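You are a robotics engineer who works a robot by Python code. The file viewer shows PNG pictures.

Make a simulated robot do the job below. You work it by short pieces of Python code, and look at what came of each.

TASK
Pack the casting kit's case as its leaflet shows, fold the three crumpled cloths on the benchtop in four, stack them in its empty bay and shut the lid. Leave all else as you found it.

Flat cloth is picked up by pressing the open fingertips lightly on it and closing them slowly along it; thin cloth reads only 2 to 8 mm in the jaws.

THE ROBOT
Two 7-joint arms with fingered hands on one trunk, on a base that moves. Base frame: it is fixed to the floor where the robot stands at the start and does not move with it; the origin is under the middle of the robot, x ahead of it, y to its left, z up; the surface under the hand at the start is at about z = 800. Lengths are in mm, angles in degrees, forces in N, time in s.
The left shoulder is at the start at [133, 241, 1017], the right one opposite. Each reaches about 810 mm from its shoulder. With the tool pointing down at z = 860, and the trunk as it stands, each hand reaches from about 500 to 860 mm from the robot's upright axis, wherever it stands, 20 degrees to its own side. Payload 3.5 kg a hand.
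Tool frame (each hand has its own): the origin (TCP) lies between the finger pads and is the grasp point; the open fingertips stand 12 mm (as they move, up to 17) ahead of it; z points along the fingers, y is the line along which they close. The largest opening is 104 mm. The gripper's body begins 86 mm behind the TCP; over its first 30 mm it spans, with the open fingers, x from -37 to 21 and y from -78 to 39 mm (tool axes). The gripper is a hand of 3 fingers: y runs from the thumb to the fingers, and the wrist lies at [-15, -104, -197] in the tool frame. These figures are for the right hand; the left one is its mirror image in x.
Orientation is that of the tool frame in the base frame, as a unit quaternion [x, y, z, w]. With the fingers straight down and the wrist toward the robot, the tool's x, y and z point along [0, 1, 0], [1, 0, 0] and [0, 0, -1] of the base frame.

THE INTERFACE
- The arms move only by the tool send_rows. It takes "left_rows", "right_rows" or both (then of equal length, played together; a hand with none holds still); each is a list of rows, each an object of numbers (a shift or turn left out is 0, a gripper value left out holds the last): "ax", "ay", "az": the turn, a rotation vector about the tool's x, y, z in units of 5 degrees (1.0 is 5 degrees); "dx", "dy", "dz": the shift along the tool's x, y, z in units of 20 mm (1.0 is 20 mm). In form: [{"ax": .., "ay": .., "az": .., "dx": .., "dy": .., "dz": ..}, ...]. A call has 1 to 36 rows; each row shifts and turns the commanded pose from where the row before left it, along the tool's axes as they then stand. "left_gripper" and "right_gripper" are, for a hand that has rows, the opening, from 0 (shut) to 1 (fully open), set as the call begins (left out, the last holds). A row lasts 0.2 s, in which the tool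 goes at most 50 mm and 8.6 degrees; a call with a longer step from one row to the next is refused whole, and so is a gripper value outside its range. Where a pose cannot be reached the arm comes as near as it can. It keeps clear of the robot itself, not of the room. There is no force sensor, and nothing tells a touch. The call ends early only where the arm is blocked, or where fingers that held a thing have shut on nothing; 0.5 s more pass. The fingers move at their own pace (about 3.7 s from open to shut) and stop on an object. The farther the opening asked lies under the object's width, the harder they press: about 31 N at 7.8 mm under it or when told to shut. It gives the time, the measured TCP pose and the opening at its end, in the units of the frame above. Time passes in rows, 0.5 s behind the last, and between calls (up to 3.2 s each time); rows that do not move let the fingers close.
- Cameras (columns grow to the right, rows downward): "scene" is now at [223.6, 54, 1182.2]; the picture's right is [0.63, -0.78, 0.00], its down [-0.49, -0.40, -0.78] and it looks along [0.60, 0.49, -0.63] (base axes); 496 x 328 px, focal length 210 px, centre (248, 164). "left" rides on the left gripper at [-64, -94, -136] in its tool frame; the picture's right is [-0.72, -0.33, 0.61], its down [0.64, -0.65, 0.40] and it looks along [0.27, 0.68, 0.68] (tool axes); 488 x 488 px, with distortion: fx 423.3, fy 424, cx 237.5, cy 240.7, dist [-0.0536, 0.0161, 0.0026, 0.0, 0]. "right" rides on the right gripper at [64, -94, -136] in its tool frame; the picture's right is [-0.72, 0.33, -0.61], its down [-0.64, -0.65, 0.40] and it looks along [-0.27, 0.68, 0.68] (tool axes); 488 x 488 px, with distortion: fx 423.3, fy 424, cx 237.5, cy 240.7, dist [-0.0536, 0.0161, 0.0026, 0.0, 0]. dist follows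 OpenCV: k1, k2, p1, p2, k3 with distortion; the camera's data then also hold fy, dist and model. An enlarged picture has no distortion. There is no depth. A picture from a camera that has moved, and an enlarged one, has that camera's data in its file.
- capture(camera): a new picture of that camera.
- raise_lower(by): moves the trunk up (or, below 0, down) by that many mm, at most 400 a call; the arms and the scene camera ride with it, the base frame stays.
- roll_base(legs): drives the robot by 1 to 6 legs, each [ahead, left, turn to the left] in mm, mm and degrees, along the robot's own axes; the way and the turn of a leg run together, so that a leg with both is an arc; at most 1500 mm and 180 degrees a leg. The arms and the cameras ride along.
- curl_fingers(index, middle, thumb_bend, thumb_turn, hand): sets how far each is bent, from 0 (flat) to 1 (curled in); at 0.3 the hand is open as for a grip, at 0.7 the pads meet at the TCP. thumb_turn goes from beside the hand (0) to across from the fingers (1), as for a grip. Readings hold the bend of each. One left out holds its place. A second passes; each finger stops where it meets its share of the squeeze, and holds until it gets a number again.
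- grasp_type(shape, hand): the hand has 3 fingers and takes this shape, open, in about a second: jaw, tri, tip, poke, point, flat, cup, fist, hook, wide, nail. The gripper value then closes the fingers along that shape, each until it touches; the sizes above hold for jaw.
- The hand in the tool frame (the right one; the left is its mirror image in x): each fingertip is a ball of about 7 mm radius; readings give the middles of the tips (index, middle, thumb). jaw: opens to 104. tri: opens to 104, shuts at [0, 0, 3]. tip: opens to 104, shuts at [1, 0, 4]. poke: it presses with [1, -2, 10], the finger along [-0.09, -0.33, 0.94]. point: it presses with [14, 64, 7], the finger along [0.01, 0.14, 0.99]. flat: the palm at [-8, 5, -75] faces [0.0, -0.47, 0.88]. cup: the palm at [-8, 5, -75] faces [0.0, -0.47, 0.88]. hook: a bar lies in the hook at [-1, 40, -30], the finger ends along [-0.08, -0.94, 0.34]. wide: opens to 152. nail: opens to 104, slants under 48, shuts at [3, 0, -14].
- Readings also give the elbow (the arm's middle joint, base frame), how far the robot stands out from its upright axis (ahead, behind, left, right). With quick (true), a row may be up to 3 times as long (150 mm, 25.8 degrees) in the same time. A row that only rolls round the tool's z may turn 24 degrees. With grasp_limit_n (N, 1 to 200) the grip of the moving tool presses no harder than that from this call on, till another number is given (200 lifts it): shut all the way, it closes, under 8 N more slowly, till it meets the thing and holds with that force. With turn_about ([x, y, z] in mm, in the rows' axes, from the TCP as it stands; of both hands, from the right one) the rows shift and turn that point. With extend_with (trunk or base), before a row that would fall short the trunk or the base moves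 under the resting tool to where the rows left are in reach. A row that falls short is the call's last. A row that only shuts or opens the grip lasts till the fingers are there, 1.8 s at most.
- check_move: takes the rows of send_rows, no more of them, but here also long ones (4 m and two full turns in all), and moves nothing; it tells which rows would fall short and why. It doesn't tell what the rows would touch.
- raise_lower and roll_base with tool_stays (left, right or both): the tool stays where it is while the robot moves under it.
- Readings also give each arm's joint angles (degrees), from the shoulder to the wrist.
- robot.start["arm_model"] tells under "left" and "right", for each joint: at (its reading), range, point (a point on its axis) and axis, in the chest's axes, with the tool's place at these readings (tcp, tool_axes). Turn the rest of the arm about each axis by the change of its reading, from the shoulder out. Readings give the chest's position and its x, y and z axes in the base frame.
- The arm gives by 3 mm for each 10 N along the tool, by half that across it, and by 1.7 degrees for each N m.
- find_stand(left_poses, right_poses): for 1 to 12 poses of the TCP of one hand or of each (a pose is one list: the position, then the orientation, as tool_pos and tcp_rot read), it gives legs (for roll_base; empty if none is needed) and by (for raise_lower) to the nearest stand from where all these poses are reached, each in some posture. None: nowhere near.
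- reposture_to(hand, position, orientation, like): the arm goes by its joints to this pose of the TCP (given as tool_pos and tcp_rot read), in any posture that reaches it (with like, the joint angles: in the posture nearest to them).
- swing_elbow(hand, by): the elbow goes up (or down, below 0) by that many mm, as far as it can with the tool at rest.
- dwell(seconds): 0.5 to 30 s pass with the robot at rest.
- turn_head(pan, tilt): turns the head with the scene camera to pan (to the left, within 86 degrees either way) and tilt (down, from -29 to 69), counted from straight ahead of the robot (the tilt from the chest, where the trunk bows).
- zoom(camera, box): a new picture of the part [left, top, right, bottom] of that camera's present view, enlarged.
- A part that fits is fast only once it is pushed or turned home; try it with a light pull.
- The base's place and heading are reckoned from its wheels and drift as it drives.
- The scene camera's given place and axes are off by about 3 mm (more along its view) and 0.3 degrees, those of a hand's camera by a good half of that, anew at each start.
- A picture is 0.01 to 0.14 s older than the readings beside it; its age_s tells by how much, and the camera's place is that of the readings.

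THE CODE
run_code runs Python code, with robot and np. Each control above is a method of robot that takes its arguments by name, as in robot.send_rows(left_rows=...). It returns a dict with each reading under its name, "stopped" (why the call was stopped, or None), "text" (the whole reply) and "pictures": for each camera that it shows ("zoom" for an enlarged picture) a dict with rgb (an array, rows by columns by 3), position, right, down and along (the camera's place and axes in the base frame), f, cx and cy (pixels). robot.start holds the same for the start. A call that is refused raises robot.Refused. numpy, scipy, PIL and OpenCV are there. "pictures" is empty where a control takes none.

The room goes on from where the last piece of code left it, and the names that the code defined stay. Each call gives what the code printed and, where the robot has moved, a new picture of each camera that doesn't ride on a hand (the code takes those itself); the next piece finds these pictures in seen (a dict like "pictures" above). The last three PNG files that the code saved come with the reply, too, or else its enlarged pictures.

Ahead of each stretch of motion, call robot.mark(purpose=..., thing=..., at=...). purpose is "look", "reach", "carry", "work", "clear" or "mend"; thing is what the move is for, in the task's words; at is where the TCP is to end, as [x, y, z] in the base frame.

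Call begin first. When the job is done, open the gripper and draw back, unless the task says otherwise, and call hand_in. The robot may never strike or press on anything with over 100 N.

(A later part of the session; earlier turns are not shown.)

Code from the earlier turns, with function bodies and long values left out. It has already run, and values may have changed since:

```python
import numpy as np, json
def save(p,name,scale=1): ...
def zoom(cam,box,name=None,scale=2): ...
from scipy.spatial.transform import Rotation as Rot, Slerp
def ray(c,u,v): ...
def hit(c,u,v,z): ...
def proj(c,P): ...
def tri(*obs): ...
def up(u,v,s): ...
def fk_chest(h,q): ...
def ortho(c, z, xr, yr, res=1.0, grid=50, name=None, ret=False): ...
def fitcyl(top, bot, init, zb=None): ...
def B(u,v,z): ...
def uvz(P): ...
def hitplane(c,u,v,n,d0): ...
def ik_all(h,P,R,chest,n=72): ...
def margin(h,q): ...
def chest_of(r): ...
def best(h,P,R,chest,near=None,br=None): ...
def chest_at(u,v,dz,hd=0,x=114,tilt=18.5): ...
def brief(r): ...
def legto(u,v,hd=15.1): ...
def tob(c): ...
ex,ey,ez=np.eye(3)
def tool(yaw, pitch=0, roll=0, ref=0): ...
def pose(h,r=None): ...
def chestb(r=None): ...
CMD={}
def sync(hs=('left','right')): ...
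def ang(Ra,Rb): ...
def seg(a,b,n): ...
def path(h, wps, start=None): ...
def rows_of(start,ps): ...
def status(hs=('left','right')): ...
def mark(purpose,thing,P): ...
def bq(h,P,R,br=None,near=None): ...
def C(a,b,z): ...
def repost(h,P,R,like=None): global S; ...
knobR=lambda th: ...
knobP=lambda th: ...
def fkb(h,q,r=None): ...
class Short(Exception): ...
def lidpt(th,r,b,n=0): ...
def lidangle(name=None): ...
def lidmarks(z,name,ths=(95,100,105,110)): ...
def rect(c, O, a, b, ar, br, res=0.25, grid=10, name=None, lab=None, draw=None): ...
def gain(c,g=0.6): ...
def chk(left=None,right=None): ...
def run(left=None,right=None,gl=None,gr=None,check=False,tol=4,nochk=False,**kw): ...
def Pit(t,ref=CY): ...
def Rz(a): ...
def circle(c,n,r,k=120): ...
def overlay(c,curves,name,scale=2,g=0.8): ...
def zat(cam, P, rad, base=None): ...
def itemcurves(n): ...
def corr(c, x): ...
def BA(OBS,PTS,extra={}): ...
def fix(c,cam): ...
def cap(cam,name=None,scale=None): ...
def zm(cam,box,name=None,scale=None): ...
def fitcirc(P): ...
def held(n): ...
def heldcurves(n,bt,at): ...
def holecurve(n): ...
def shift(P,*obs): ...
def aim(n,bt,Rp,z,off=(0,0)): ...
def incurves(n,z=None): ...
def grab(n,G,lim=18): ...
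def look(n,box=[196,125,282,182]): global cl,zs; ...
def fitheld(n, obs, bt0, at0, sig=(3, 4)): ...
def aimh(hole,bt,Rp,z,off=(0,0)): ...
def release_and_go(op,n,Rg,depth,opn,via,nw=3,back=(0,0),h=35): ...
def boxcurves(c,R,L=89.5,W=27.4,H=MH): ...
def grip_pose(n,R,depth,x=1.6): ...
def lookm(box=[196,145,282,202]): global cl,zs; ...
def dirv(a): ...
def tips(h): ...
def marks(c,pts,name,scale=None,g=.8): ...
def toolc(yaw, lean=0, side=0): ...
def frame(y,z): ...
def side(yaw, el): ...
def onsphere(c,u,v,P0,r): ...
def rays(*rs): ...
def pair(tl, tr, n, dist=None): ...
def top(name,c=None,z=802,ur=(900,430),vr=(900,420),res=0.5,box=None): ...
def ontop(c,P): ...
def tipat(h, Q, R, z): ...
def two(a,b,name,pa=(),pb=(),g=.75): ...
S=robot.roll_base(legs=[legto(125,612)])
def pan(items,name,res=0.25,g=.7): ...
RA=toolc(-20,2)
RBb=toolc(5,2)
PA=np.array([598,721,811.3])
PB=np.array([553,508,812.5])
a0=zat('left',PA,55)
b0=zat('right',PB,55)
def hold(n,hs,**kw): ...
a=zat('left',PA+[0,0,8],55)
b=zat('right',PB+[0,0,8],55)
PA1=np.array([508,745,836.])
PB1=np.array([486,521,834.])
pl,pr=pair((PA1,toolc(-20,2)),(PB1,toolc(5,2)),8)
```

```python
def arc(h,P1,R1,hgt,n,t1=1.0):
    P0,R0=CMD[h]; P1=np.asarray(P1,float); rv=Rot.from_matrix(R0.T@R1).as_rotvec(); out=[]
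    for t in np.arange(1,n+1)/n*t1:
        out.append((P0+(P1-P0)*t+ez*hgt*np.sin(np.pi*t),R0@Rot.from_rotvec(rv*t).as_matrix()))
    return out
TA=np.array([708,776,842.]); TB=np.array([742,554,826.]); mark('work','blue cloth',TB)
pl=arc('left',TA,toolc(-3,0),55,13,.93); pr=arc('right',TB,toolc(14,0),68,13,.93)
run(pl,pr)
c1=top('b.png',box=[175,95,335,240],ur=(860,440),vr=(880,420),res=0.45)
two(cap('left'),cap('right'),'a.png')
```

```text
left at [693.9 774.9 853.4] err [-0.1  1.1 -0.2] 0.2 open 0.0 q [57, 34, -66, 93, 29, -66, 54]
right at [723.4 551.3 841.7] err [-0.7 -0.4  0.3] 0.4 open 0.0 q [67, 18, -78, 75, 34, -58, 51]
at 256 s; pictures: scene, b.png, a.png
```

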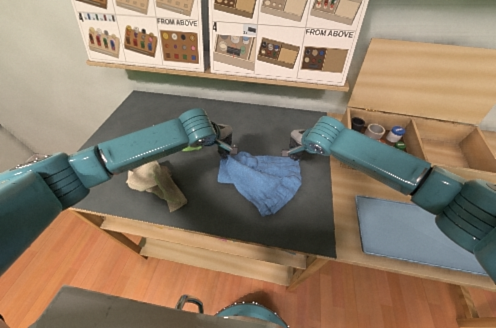

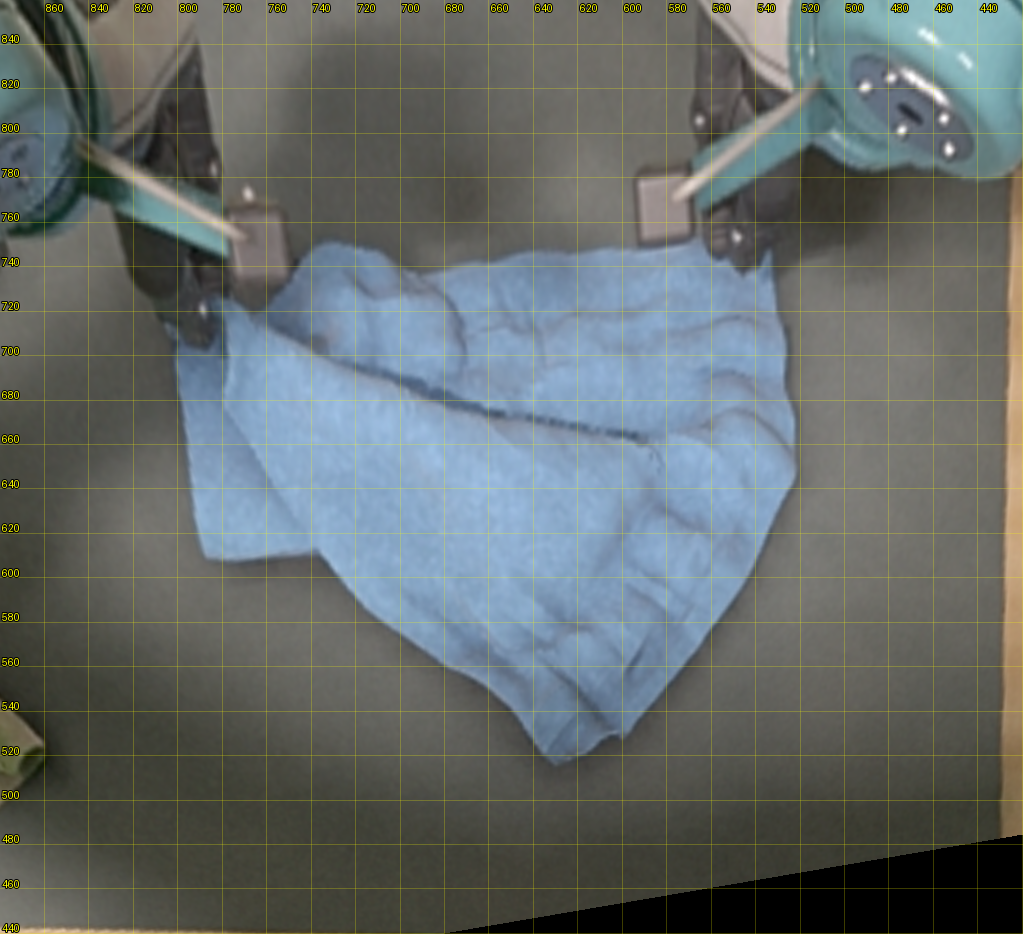

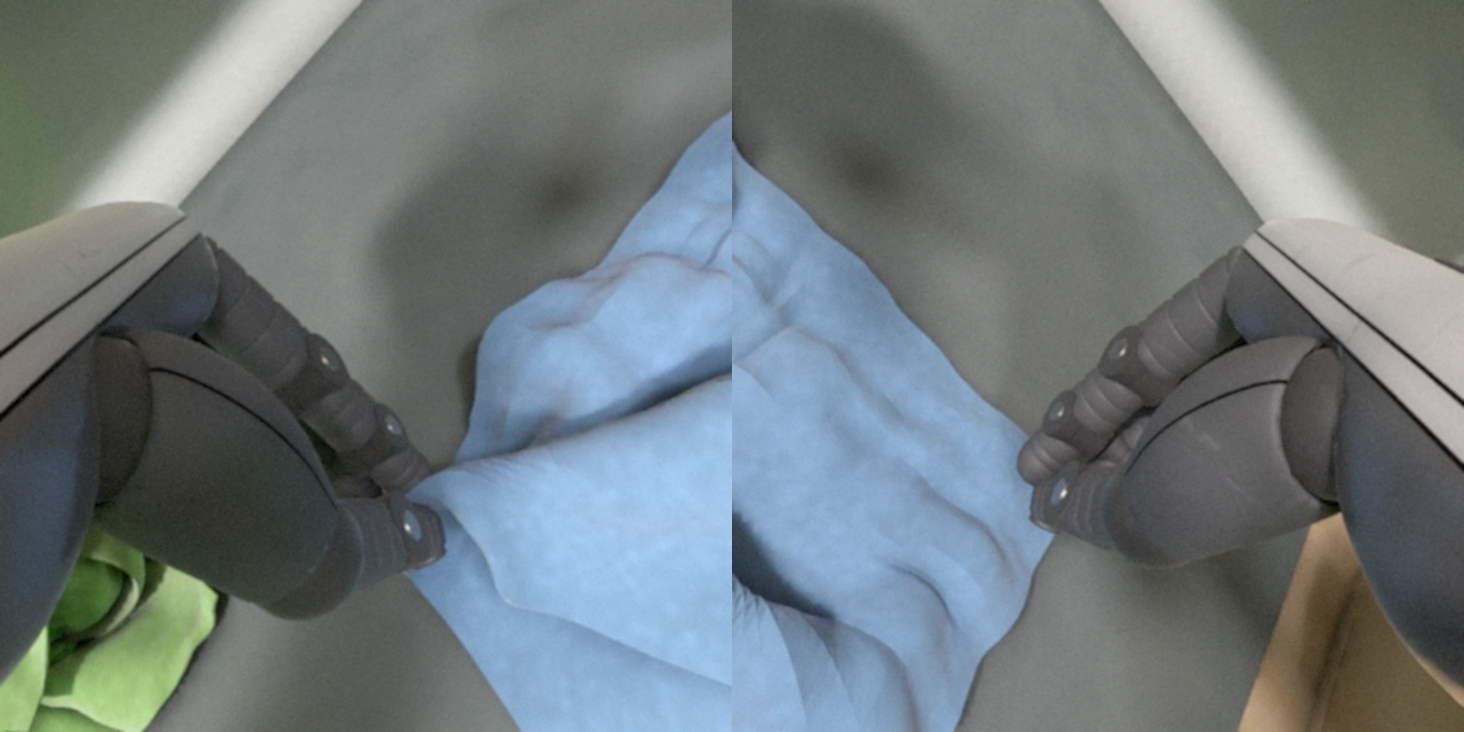

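```python
cb0=zat('scene',np.array([560,615,808]),70); save(gain(cb0,.65),'c.png',3)
PB=np.array([552,612,862.]); mark('mend','blue cloth',PB)
run(right=path('right',[((640,575,880),toolc(15,2),35),(PB,toolc(10,2),30)]),gr=40)
b=zat('right',np.array([545,625,808]),65); cb=zat('scene',np.array([545,625,808]),65)
save(gain(b,.75),'b.png',2)
pan([(b,804,(700,550),(640,490)),(cb0,804,(700,550),(640,490))],'a.png',res=.22)
```

```text
right at [551.2 611.9 862.3] err [-0.8 -0.1  0.3] 0.3 open 40.8 q [58, 19, -84, 113, 15, -88, 78]
at 258 s; pictures: scene, c.png, b.png, a.png
```

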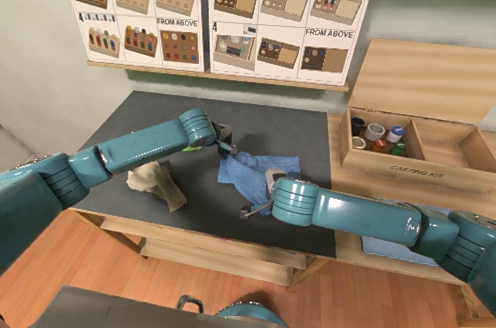

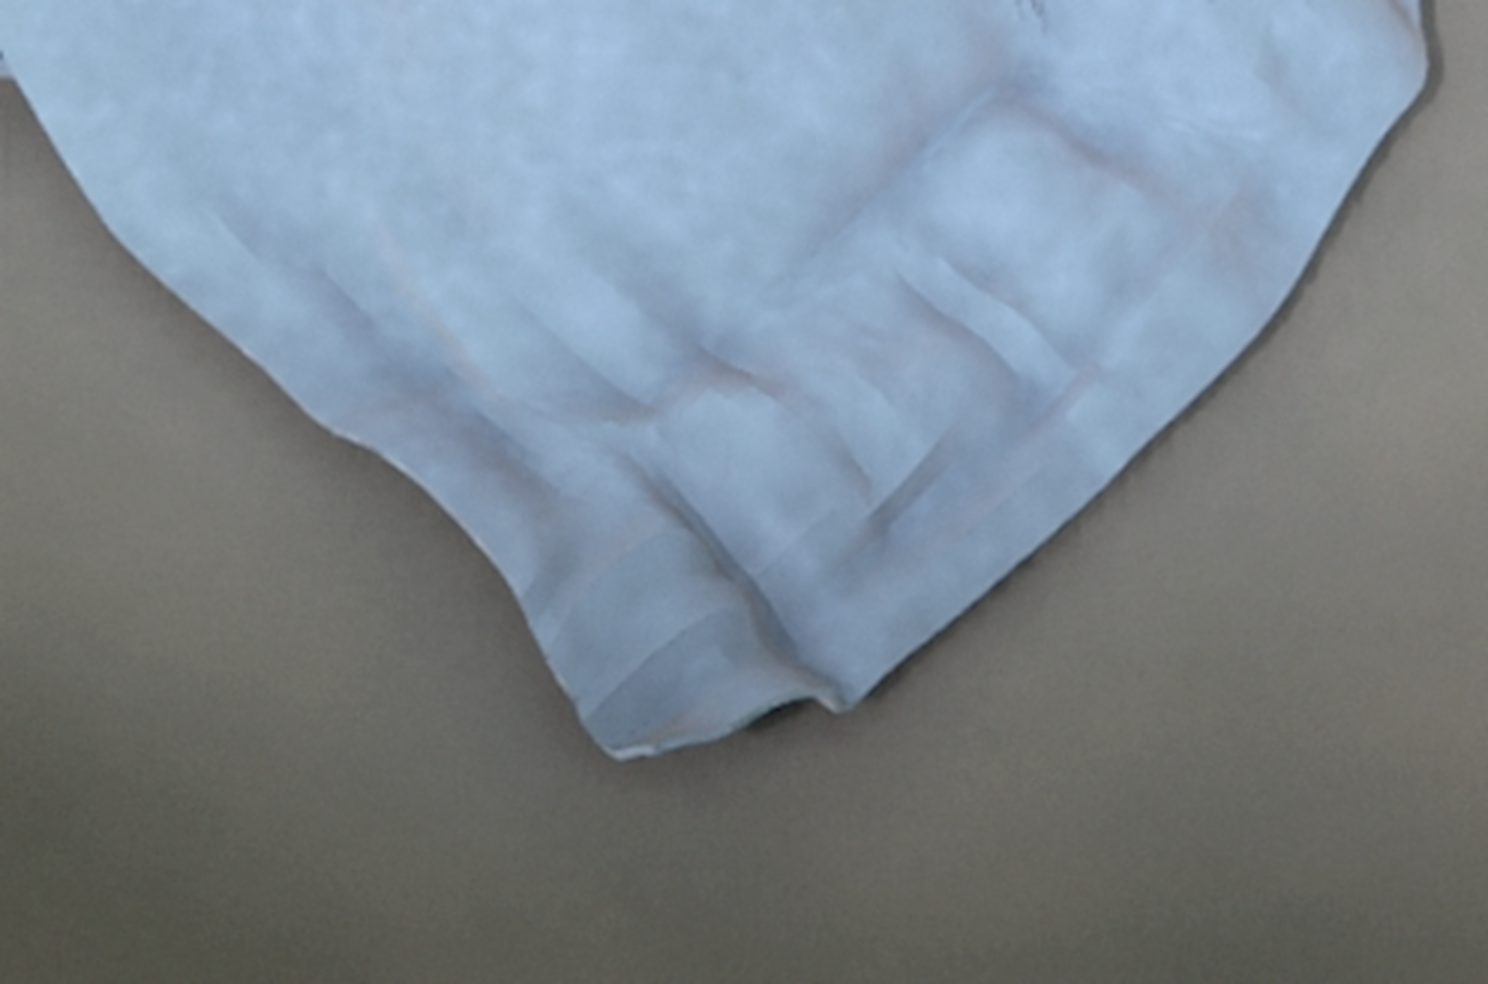

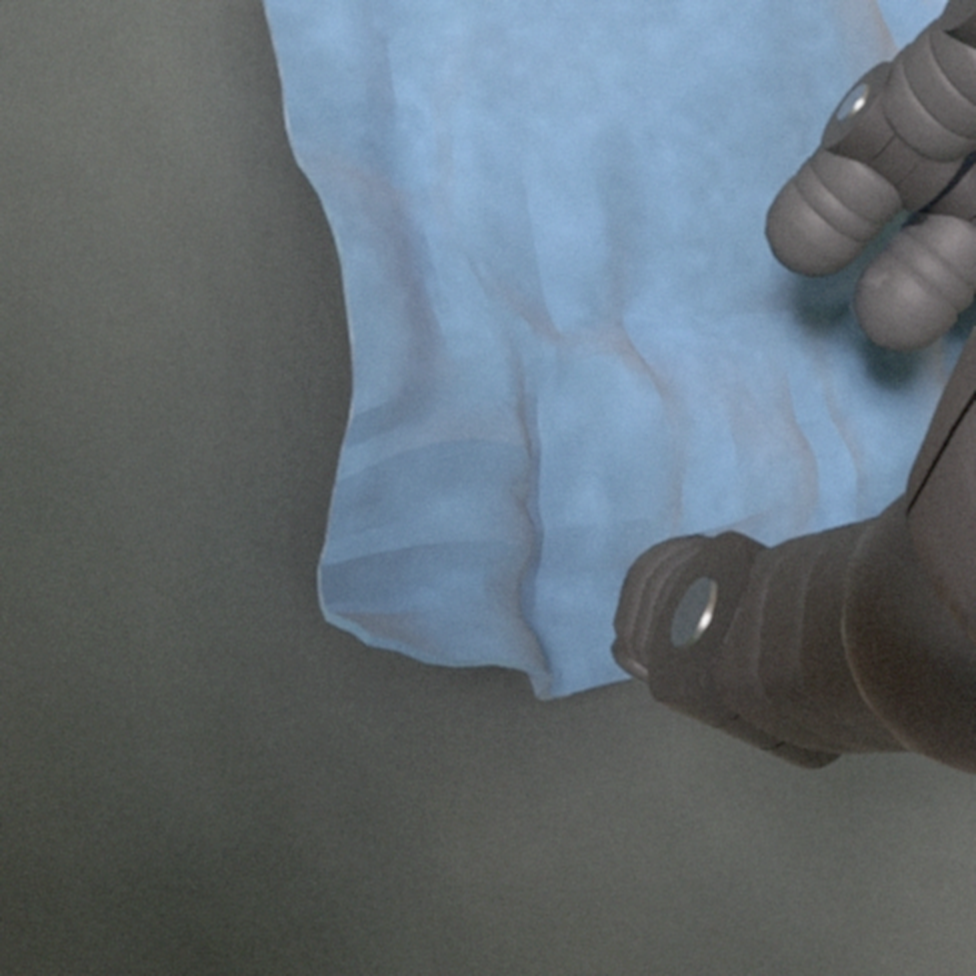

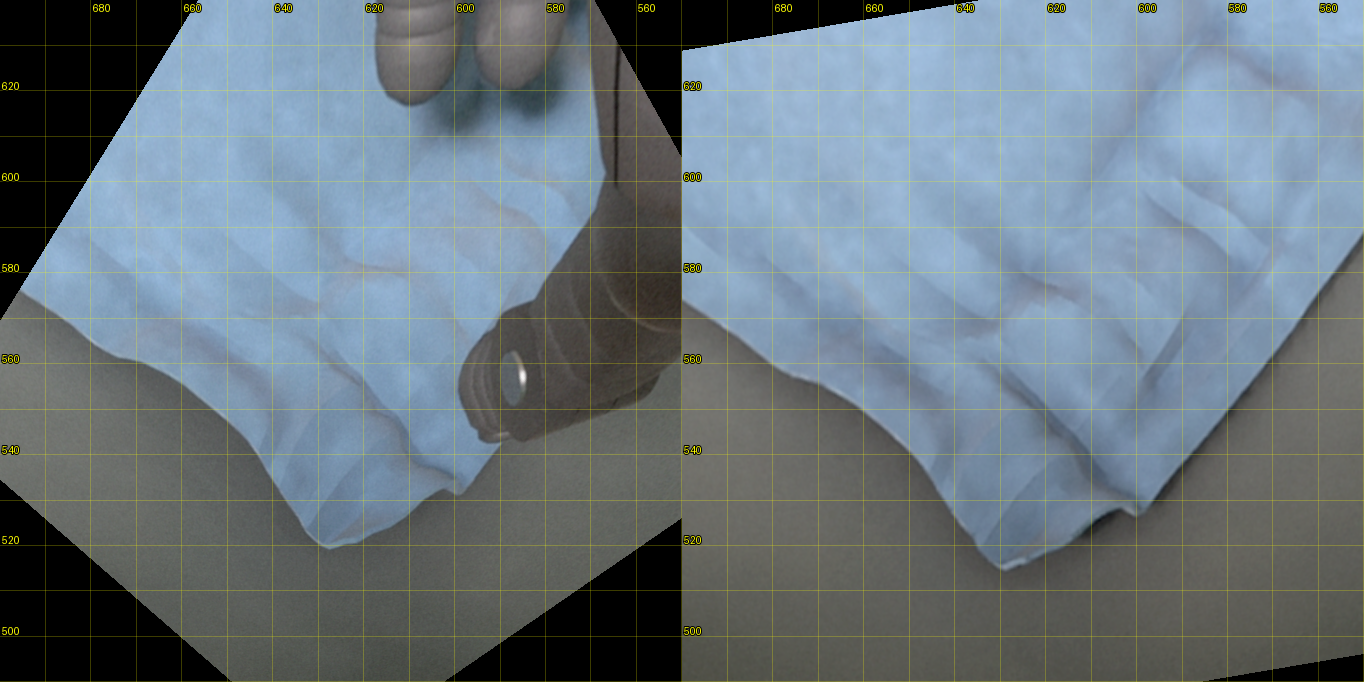

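```python
yaw=-20; th=np.array([529,626,0.]); PB=th+29*dirv(yaw); PB[2]=811.6
print(bq('right',PB,toolc(yaw,1),-1))
pr=path('right',[(PB+[0,0,14],toolc(yaw,1),14,3),(PB,toolc(yaw,1),5)])
ok,t=chk(right=pr); print(ok,t)
if ok:
    run(right=pr,gr=42); print(tips('right').round(1))
    b0=zat('right',PB,55)
    try: run(right=seg(CMD['right'],(PB-[0,0,.4],toolc(yaw,3.5)),8),gr=0,grasp_limit_n=7,nochk=True)
    except Short as e: print(e)
    print(S['right_opening'],S['right_fingertips'],tips('right').round(1))
    two(b0,zat('right',PB,55),'a.png')
```

```text
(array([  79.,    3., -114.,   96.,   37.,  -90.,  127.]), 25, 433)
True 7 rows: every row is in reach
right at [555.8 616.4 812.8] err [-0.5  0.3  1.2] 0.2 open 42.2 q [50, 7, -82, 96, 6, -102, 97]
[[583.7 612.2 809.7]
 [578.5 596.1 808.9]
 [528.2 627.2 809.1]]
right at [555.  616.7 814.1] err [-1.2  0.6  2.9] 0.5 open 12.0 q [50, 7, -83, 96, 4, -103, 98]
12.0 [[5.5, 6.4, 3.9], [-10.0, -0.3, 4.0], [0.2, -28.1, 3.0]] [[563.1 619.6 810.6]
 [551.5 607.3 810.1]
 [528.9 626.4 809.6]]
at 261 s; pictures: scene, a.png
```

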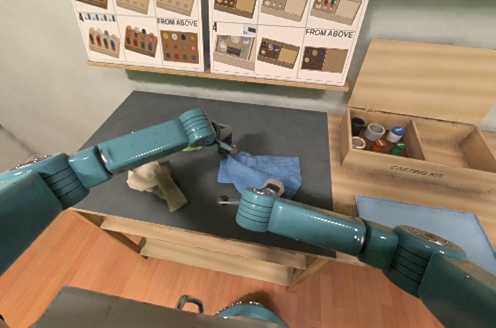

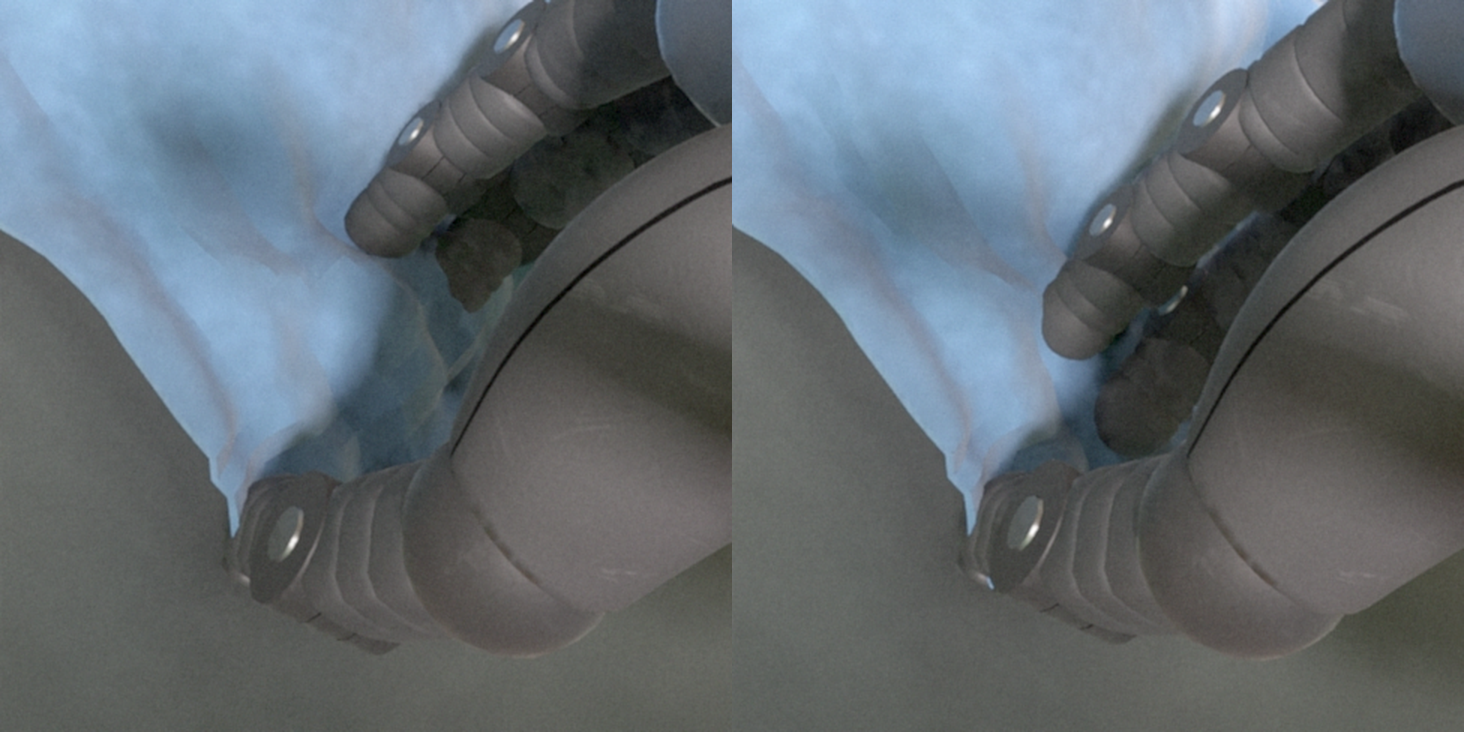

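```python
yaw=-20; th=np.array([527.5,626.5,0.]); PB=th+31.5*dirv(yaw); PB[2]=812.3; Rr=toolc(yaw,0.8)
run(right=path('right',[(PB+[0,0,9],Rr,9)]),nochk=True,quiet=True,tol=8)
run(right=[CMD['right']]+path('right',[(PB,Rr,4.5)]),gr=46,grasp_limit_n=6); print(S['right_fingertips'],tips('right').round(1))
b0=zat('right',PB,55)
hold(2,['right'],gr=22); print(tips('right').round(1))
two(b0,zat('right',PB,55),'a.png')
```

```text
right at [556.6 615.9 813.2] err [-0.5  0.2  0.9] 0.4 open 46.1 q [50, 7, -81, 96, 6, -102, 97]
[[5.6, 29.9, 3.8], [-11.1, 29.7, 4.2], [-0.2, -30.9, 3.6]] [[586.6 610.9 810. ]
 [580.7 595.2 809.6]
 [527.5 626.3 808.9]]
right at [556.4 615.7 812.7] err [-0.7 -0.   0.4] 0.4 open 28.3 q [50, 7, -81, 96, 6, -102, 97]
right 28.3 [[6.0, 18.2, 2.8], [-11.4, 20.9, 3.0], [0.8, -15.3, 0.9]] [810.3 810.1 811.5]
[[575.6 615.1 810.3]
 [572.2 597.8 810.1]
 [542.3 621.7 811.5]]
at 265 s; pictures: scene, a.png
```

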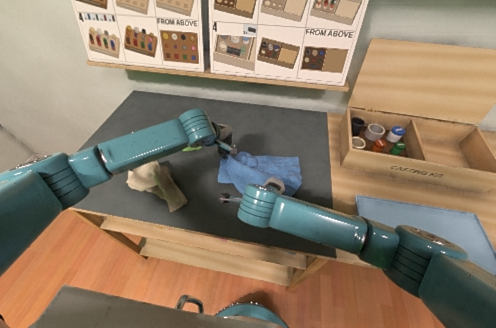

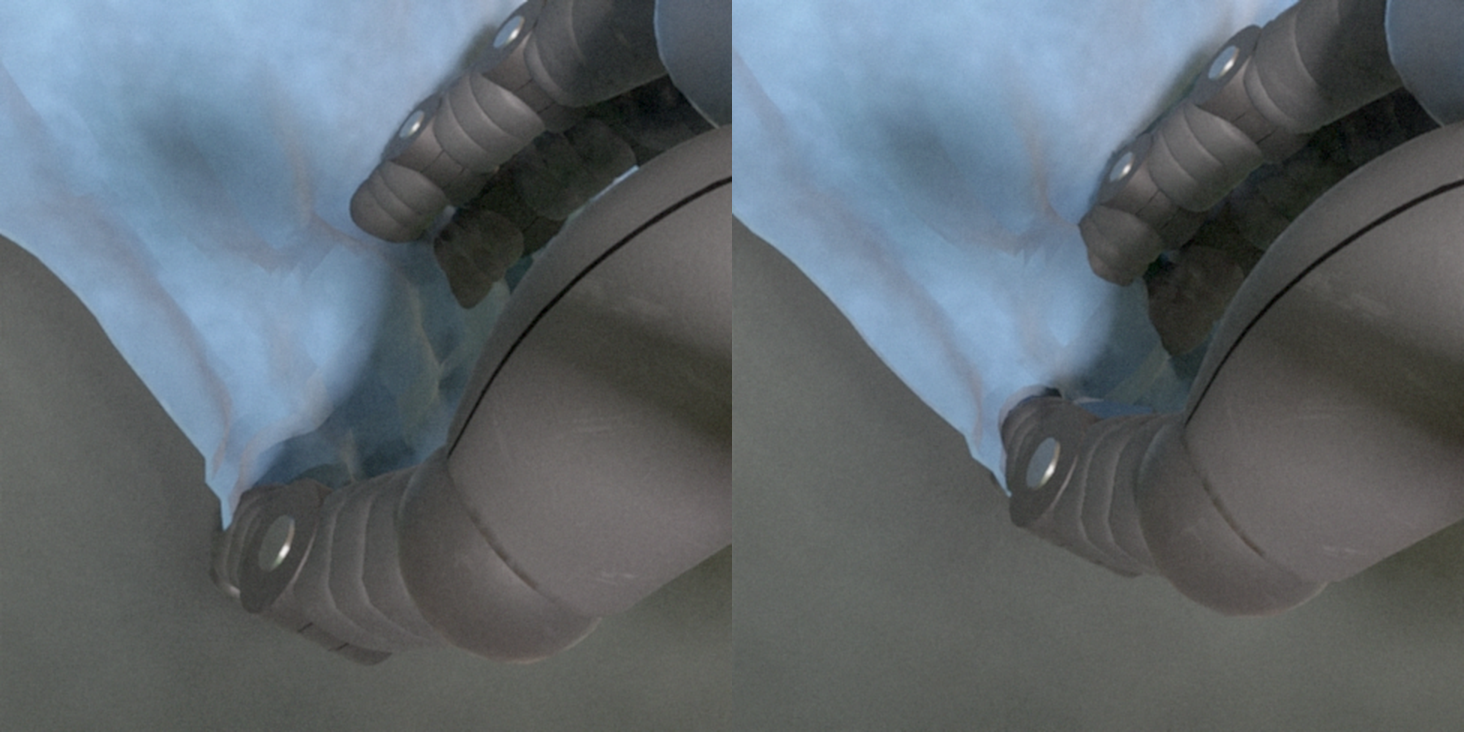

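```python
Rr=toolc(yaw,3.0); P=PB+[0,0,-0.9]
run(right=[(P,Rr)],nochk=True); print(S['right_fingertips'],tips('right').round(1))
hold(2,['right'],gr=13,grasp_limit_n=20); print(tips('right').round(1))
b0=zat('right',PB,45); c0=zat('scene',PB,45); save(gain(c0,.7),'b.png',2); save(gain(b0,.6),'a.png',2)
```

```text
right at [555.2 616.7 812.5] err [-1.9  0.9  1.1] 0.1 open 20.4 q [49, 7, -82, 96, 4, -102, 98]
[[6.0, 14.1, 3.0], [-11.2, 16.5, 3.3], [0.4, -13.4, 2.2]] [[570.6 617.4 810.2]
 [567.  600.4 810.1]
 [542.9 621.6 809.6]]
right at [555.7 616.1 811.4] err [-1.4  0.4  0. ] 0.1 open 9.8 q [49, 7, -82, 96, 4, -102, 98]
right 9.8 [[6.7, 8.4, 2.2], [-11.6, 8.7, 3.0], [0.3, -2.7, -0.4]] [809.6 808.9 811.7]
[[566.  619.5 809.6]
 [560.  602.2 808.9]
 [553.2 617.3 811.7]]
at 267 s; pictures: scene, b.png, a.png
```

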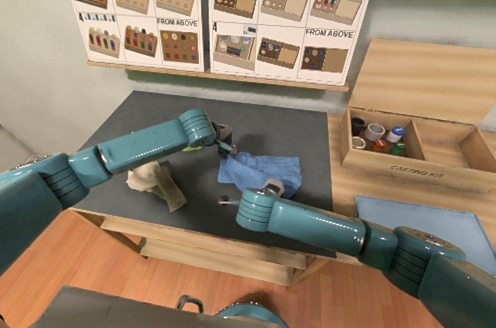

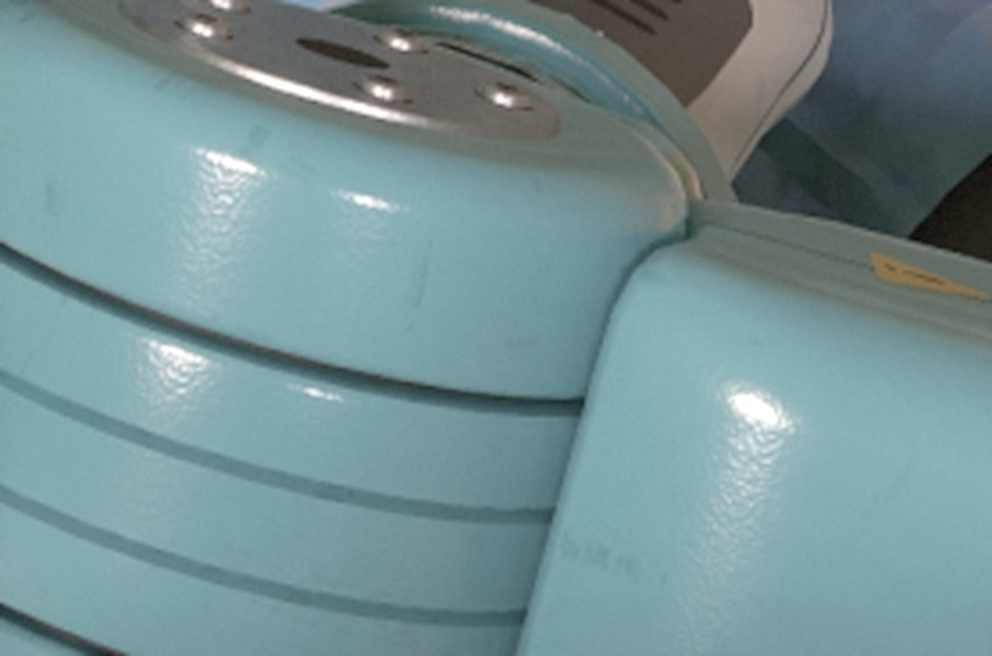

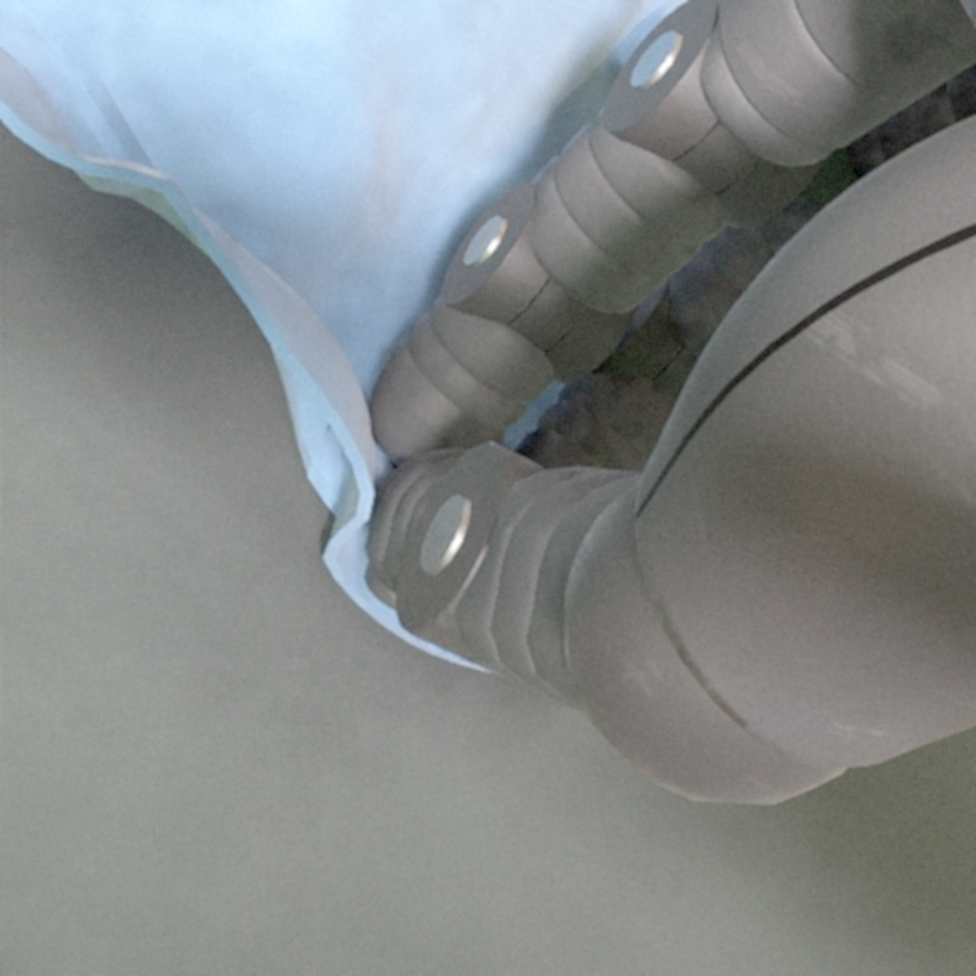

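```python
hold(2,['right'],gr=0,grasp_limit_n=20)
b0=zat('right',PB,45)
mark('work','blue cloth',PB+[-10,-15,30])
try: run(right=path('right',[(PB+[0,0,8],Rr,4),(PB+[-10,-15,32],toolc(-12,3),10)]))
except Short as e: print(e)
print(S['right_opening'],S['right_fingertips'])
two(b0,zat('right',pose('right')[0],70),'a.png')
c1=top('b.png',box=[175,95,335,240],ur=(860,440),vr=(880,420),res=0.45)
```

```text
right at [555.8 616.1 811.9] err [-1.3  0.4  0.5] 0.1 open 2.9 q [49, 7, -82, 96, 4, -102, 98]
right 2.9 [[6.7, 5.0, 3.5], [-9.5, 5.9, 3.0], [-0.1, -1.6, -0.3]] [808.7 809.2 812.1]
right at [546.6 601.2 845. ] err [-0.5  0.4  0.7] 0.5 open 1.4 q [52, 13, -83, 108, 7, -104, 93]
1.4 [[6.7, 5.7, 3.1], [-11.0, 6.7, 3.2], [-0.7, -0.1, -0.1]]
at 270 s; pictures: scene, a.png, b.png
```

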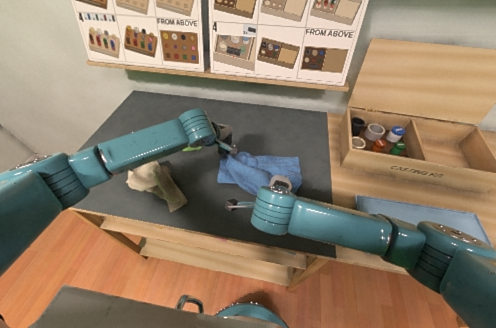

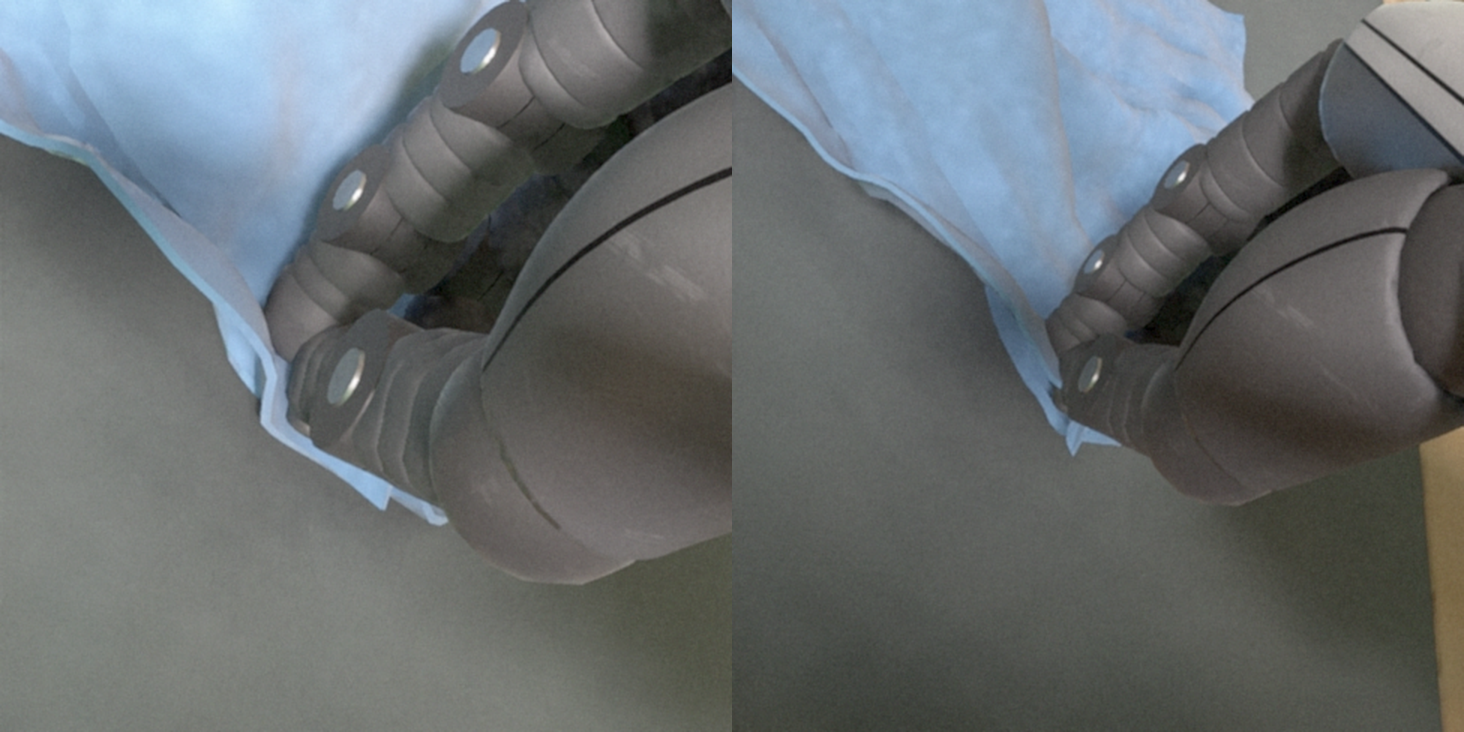

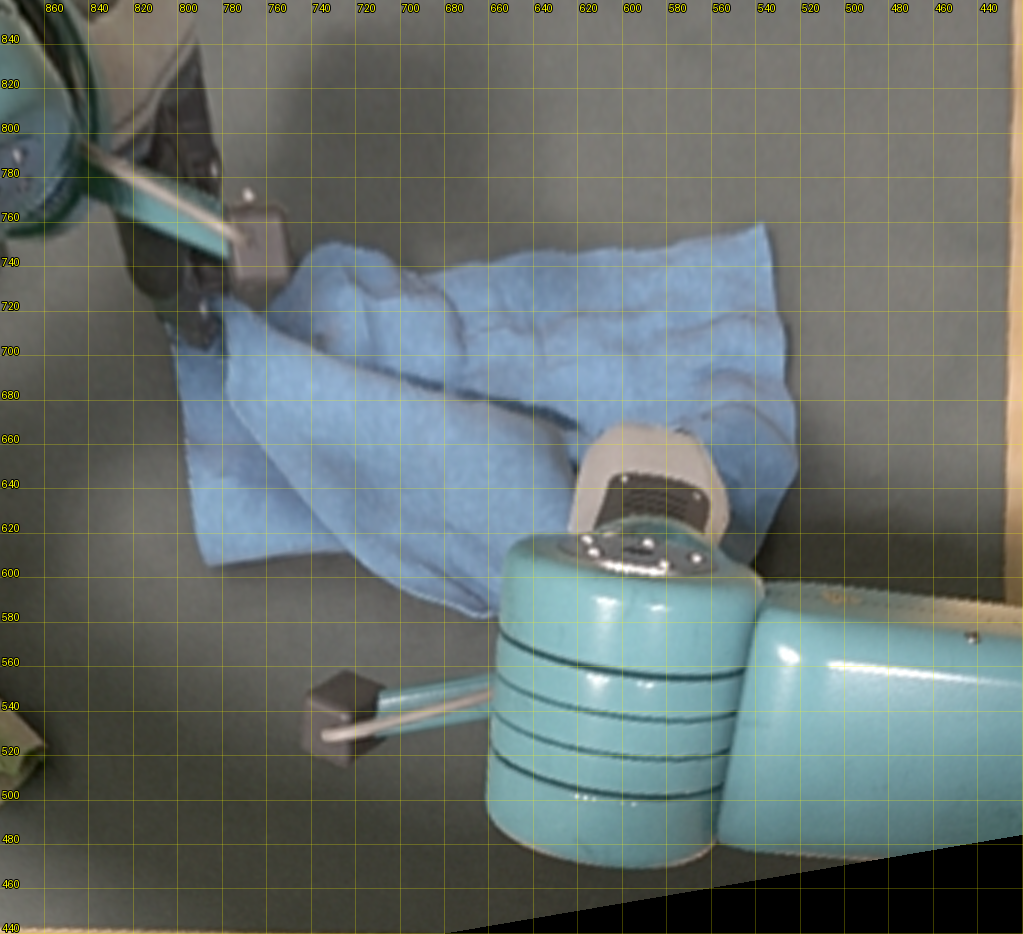

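```python
mark('work','blue cloth',(742,554,826))
VA=np.array([632,772,912.]); VB=np.array([618,546,925.])
pl=path('left',[((668,775,885),toolc(-3,0),12,4),(VA,toolc(-3,0),12,4)])
pr=path('right',[((565,572,885),toolc(-2,2),14,4),(VB,toolc(8,0),16,4)])
run(pl,pr)
c1=top('b.png',box=[175,95,335,240],ur=(860,440),vr=(880,420),res=0.45)
two(cap('left'),cap('right'),'a.png'); print(S['right_opening'],S['right_fingertips'])
```

```text
left at [631.9 773.1 911.8] err [-0.1  1.1 -0.2] 0.5 open 0.0 q [58, 42, -65, 114, 31, -80, 62]
right at [617.2 546.6 925.5] err [-0.8  0.6  0.5] 0.2 open 0.7 q [65, 28, -72, 112, 30, -86, 66]
0.7 [[6.7, 5.7, 3.1], [-10.4, 3.1, 2.4], [-1.6, 0.8, -0.2]]
at 273 s; pictures: scene, b.png, a.png
```

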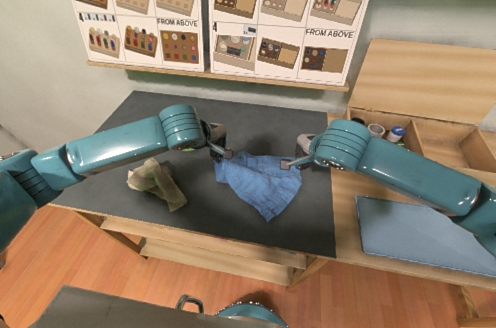

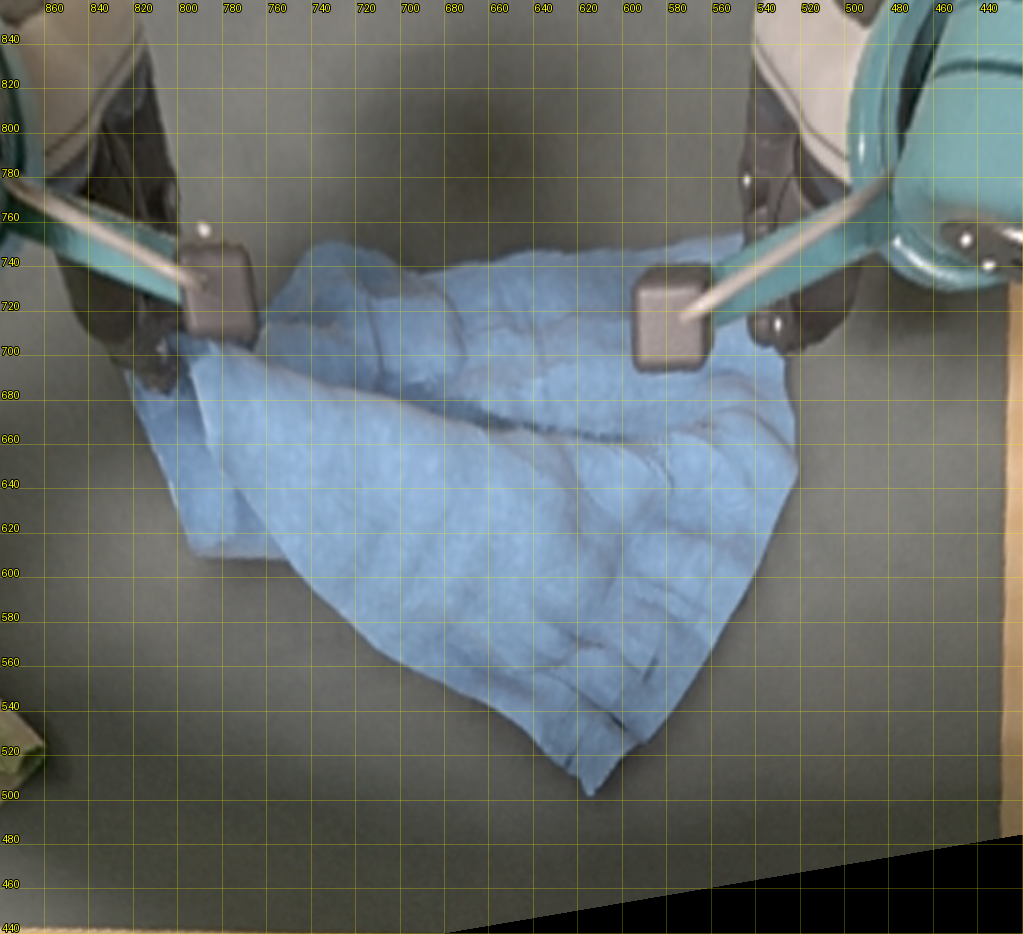

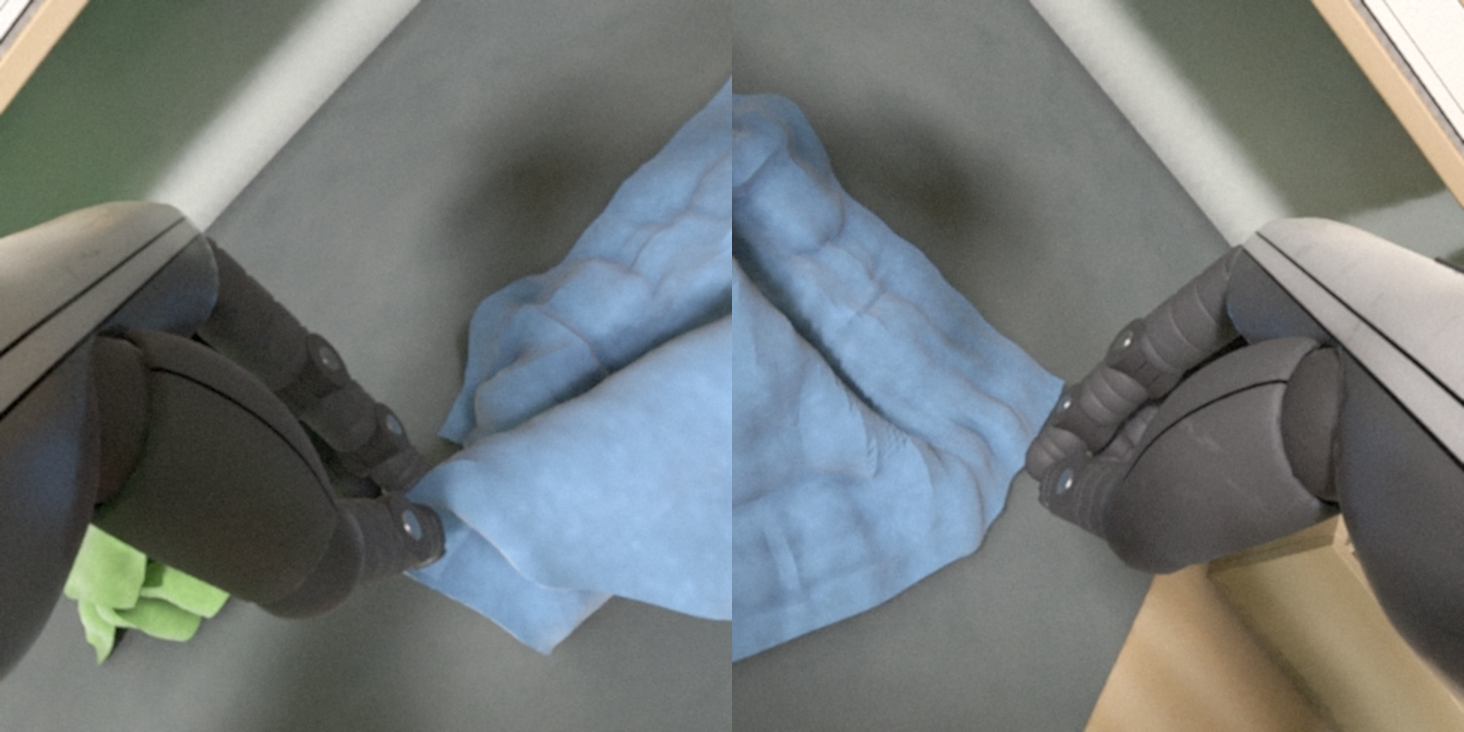

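```python
cs=zat('scene',np.array([560,670,820]),100); cr=cap('right'); cl=cap('left')
save(gain(cs,.7),'a.png',3); 
print(cs['position'],cr['position'],cl['position'])
two(zat('left',np.array([585,715,840]),70),zat('right',np.array([560,640,815]),80),'b.png')
```

```text
[ 260.16  626.54 1372.01] [ 514.49  596.26 1060.  ] [ 532.78  715.6  1046.05]
at 273 s; pictures: a.png, b.png
```

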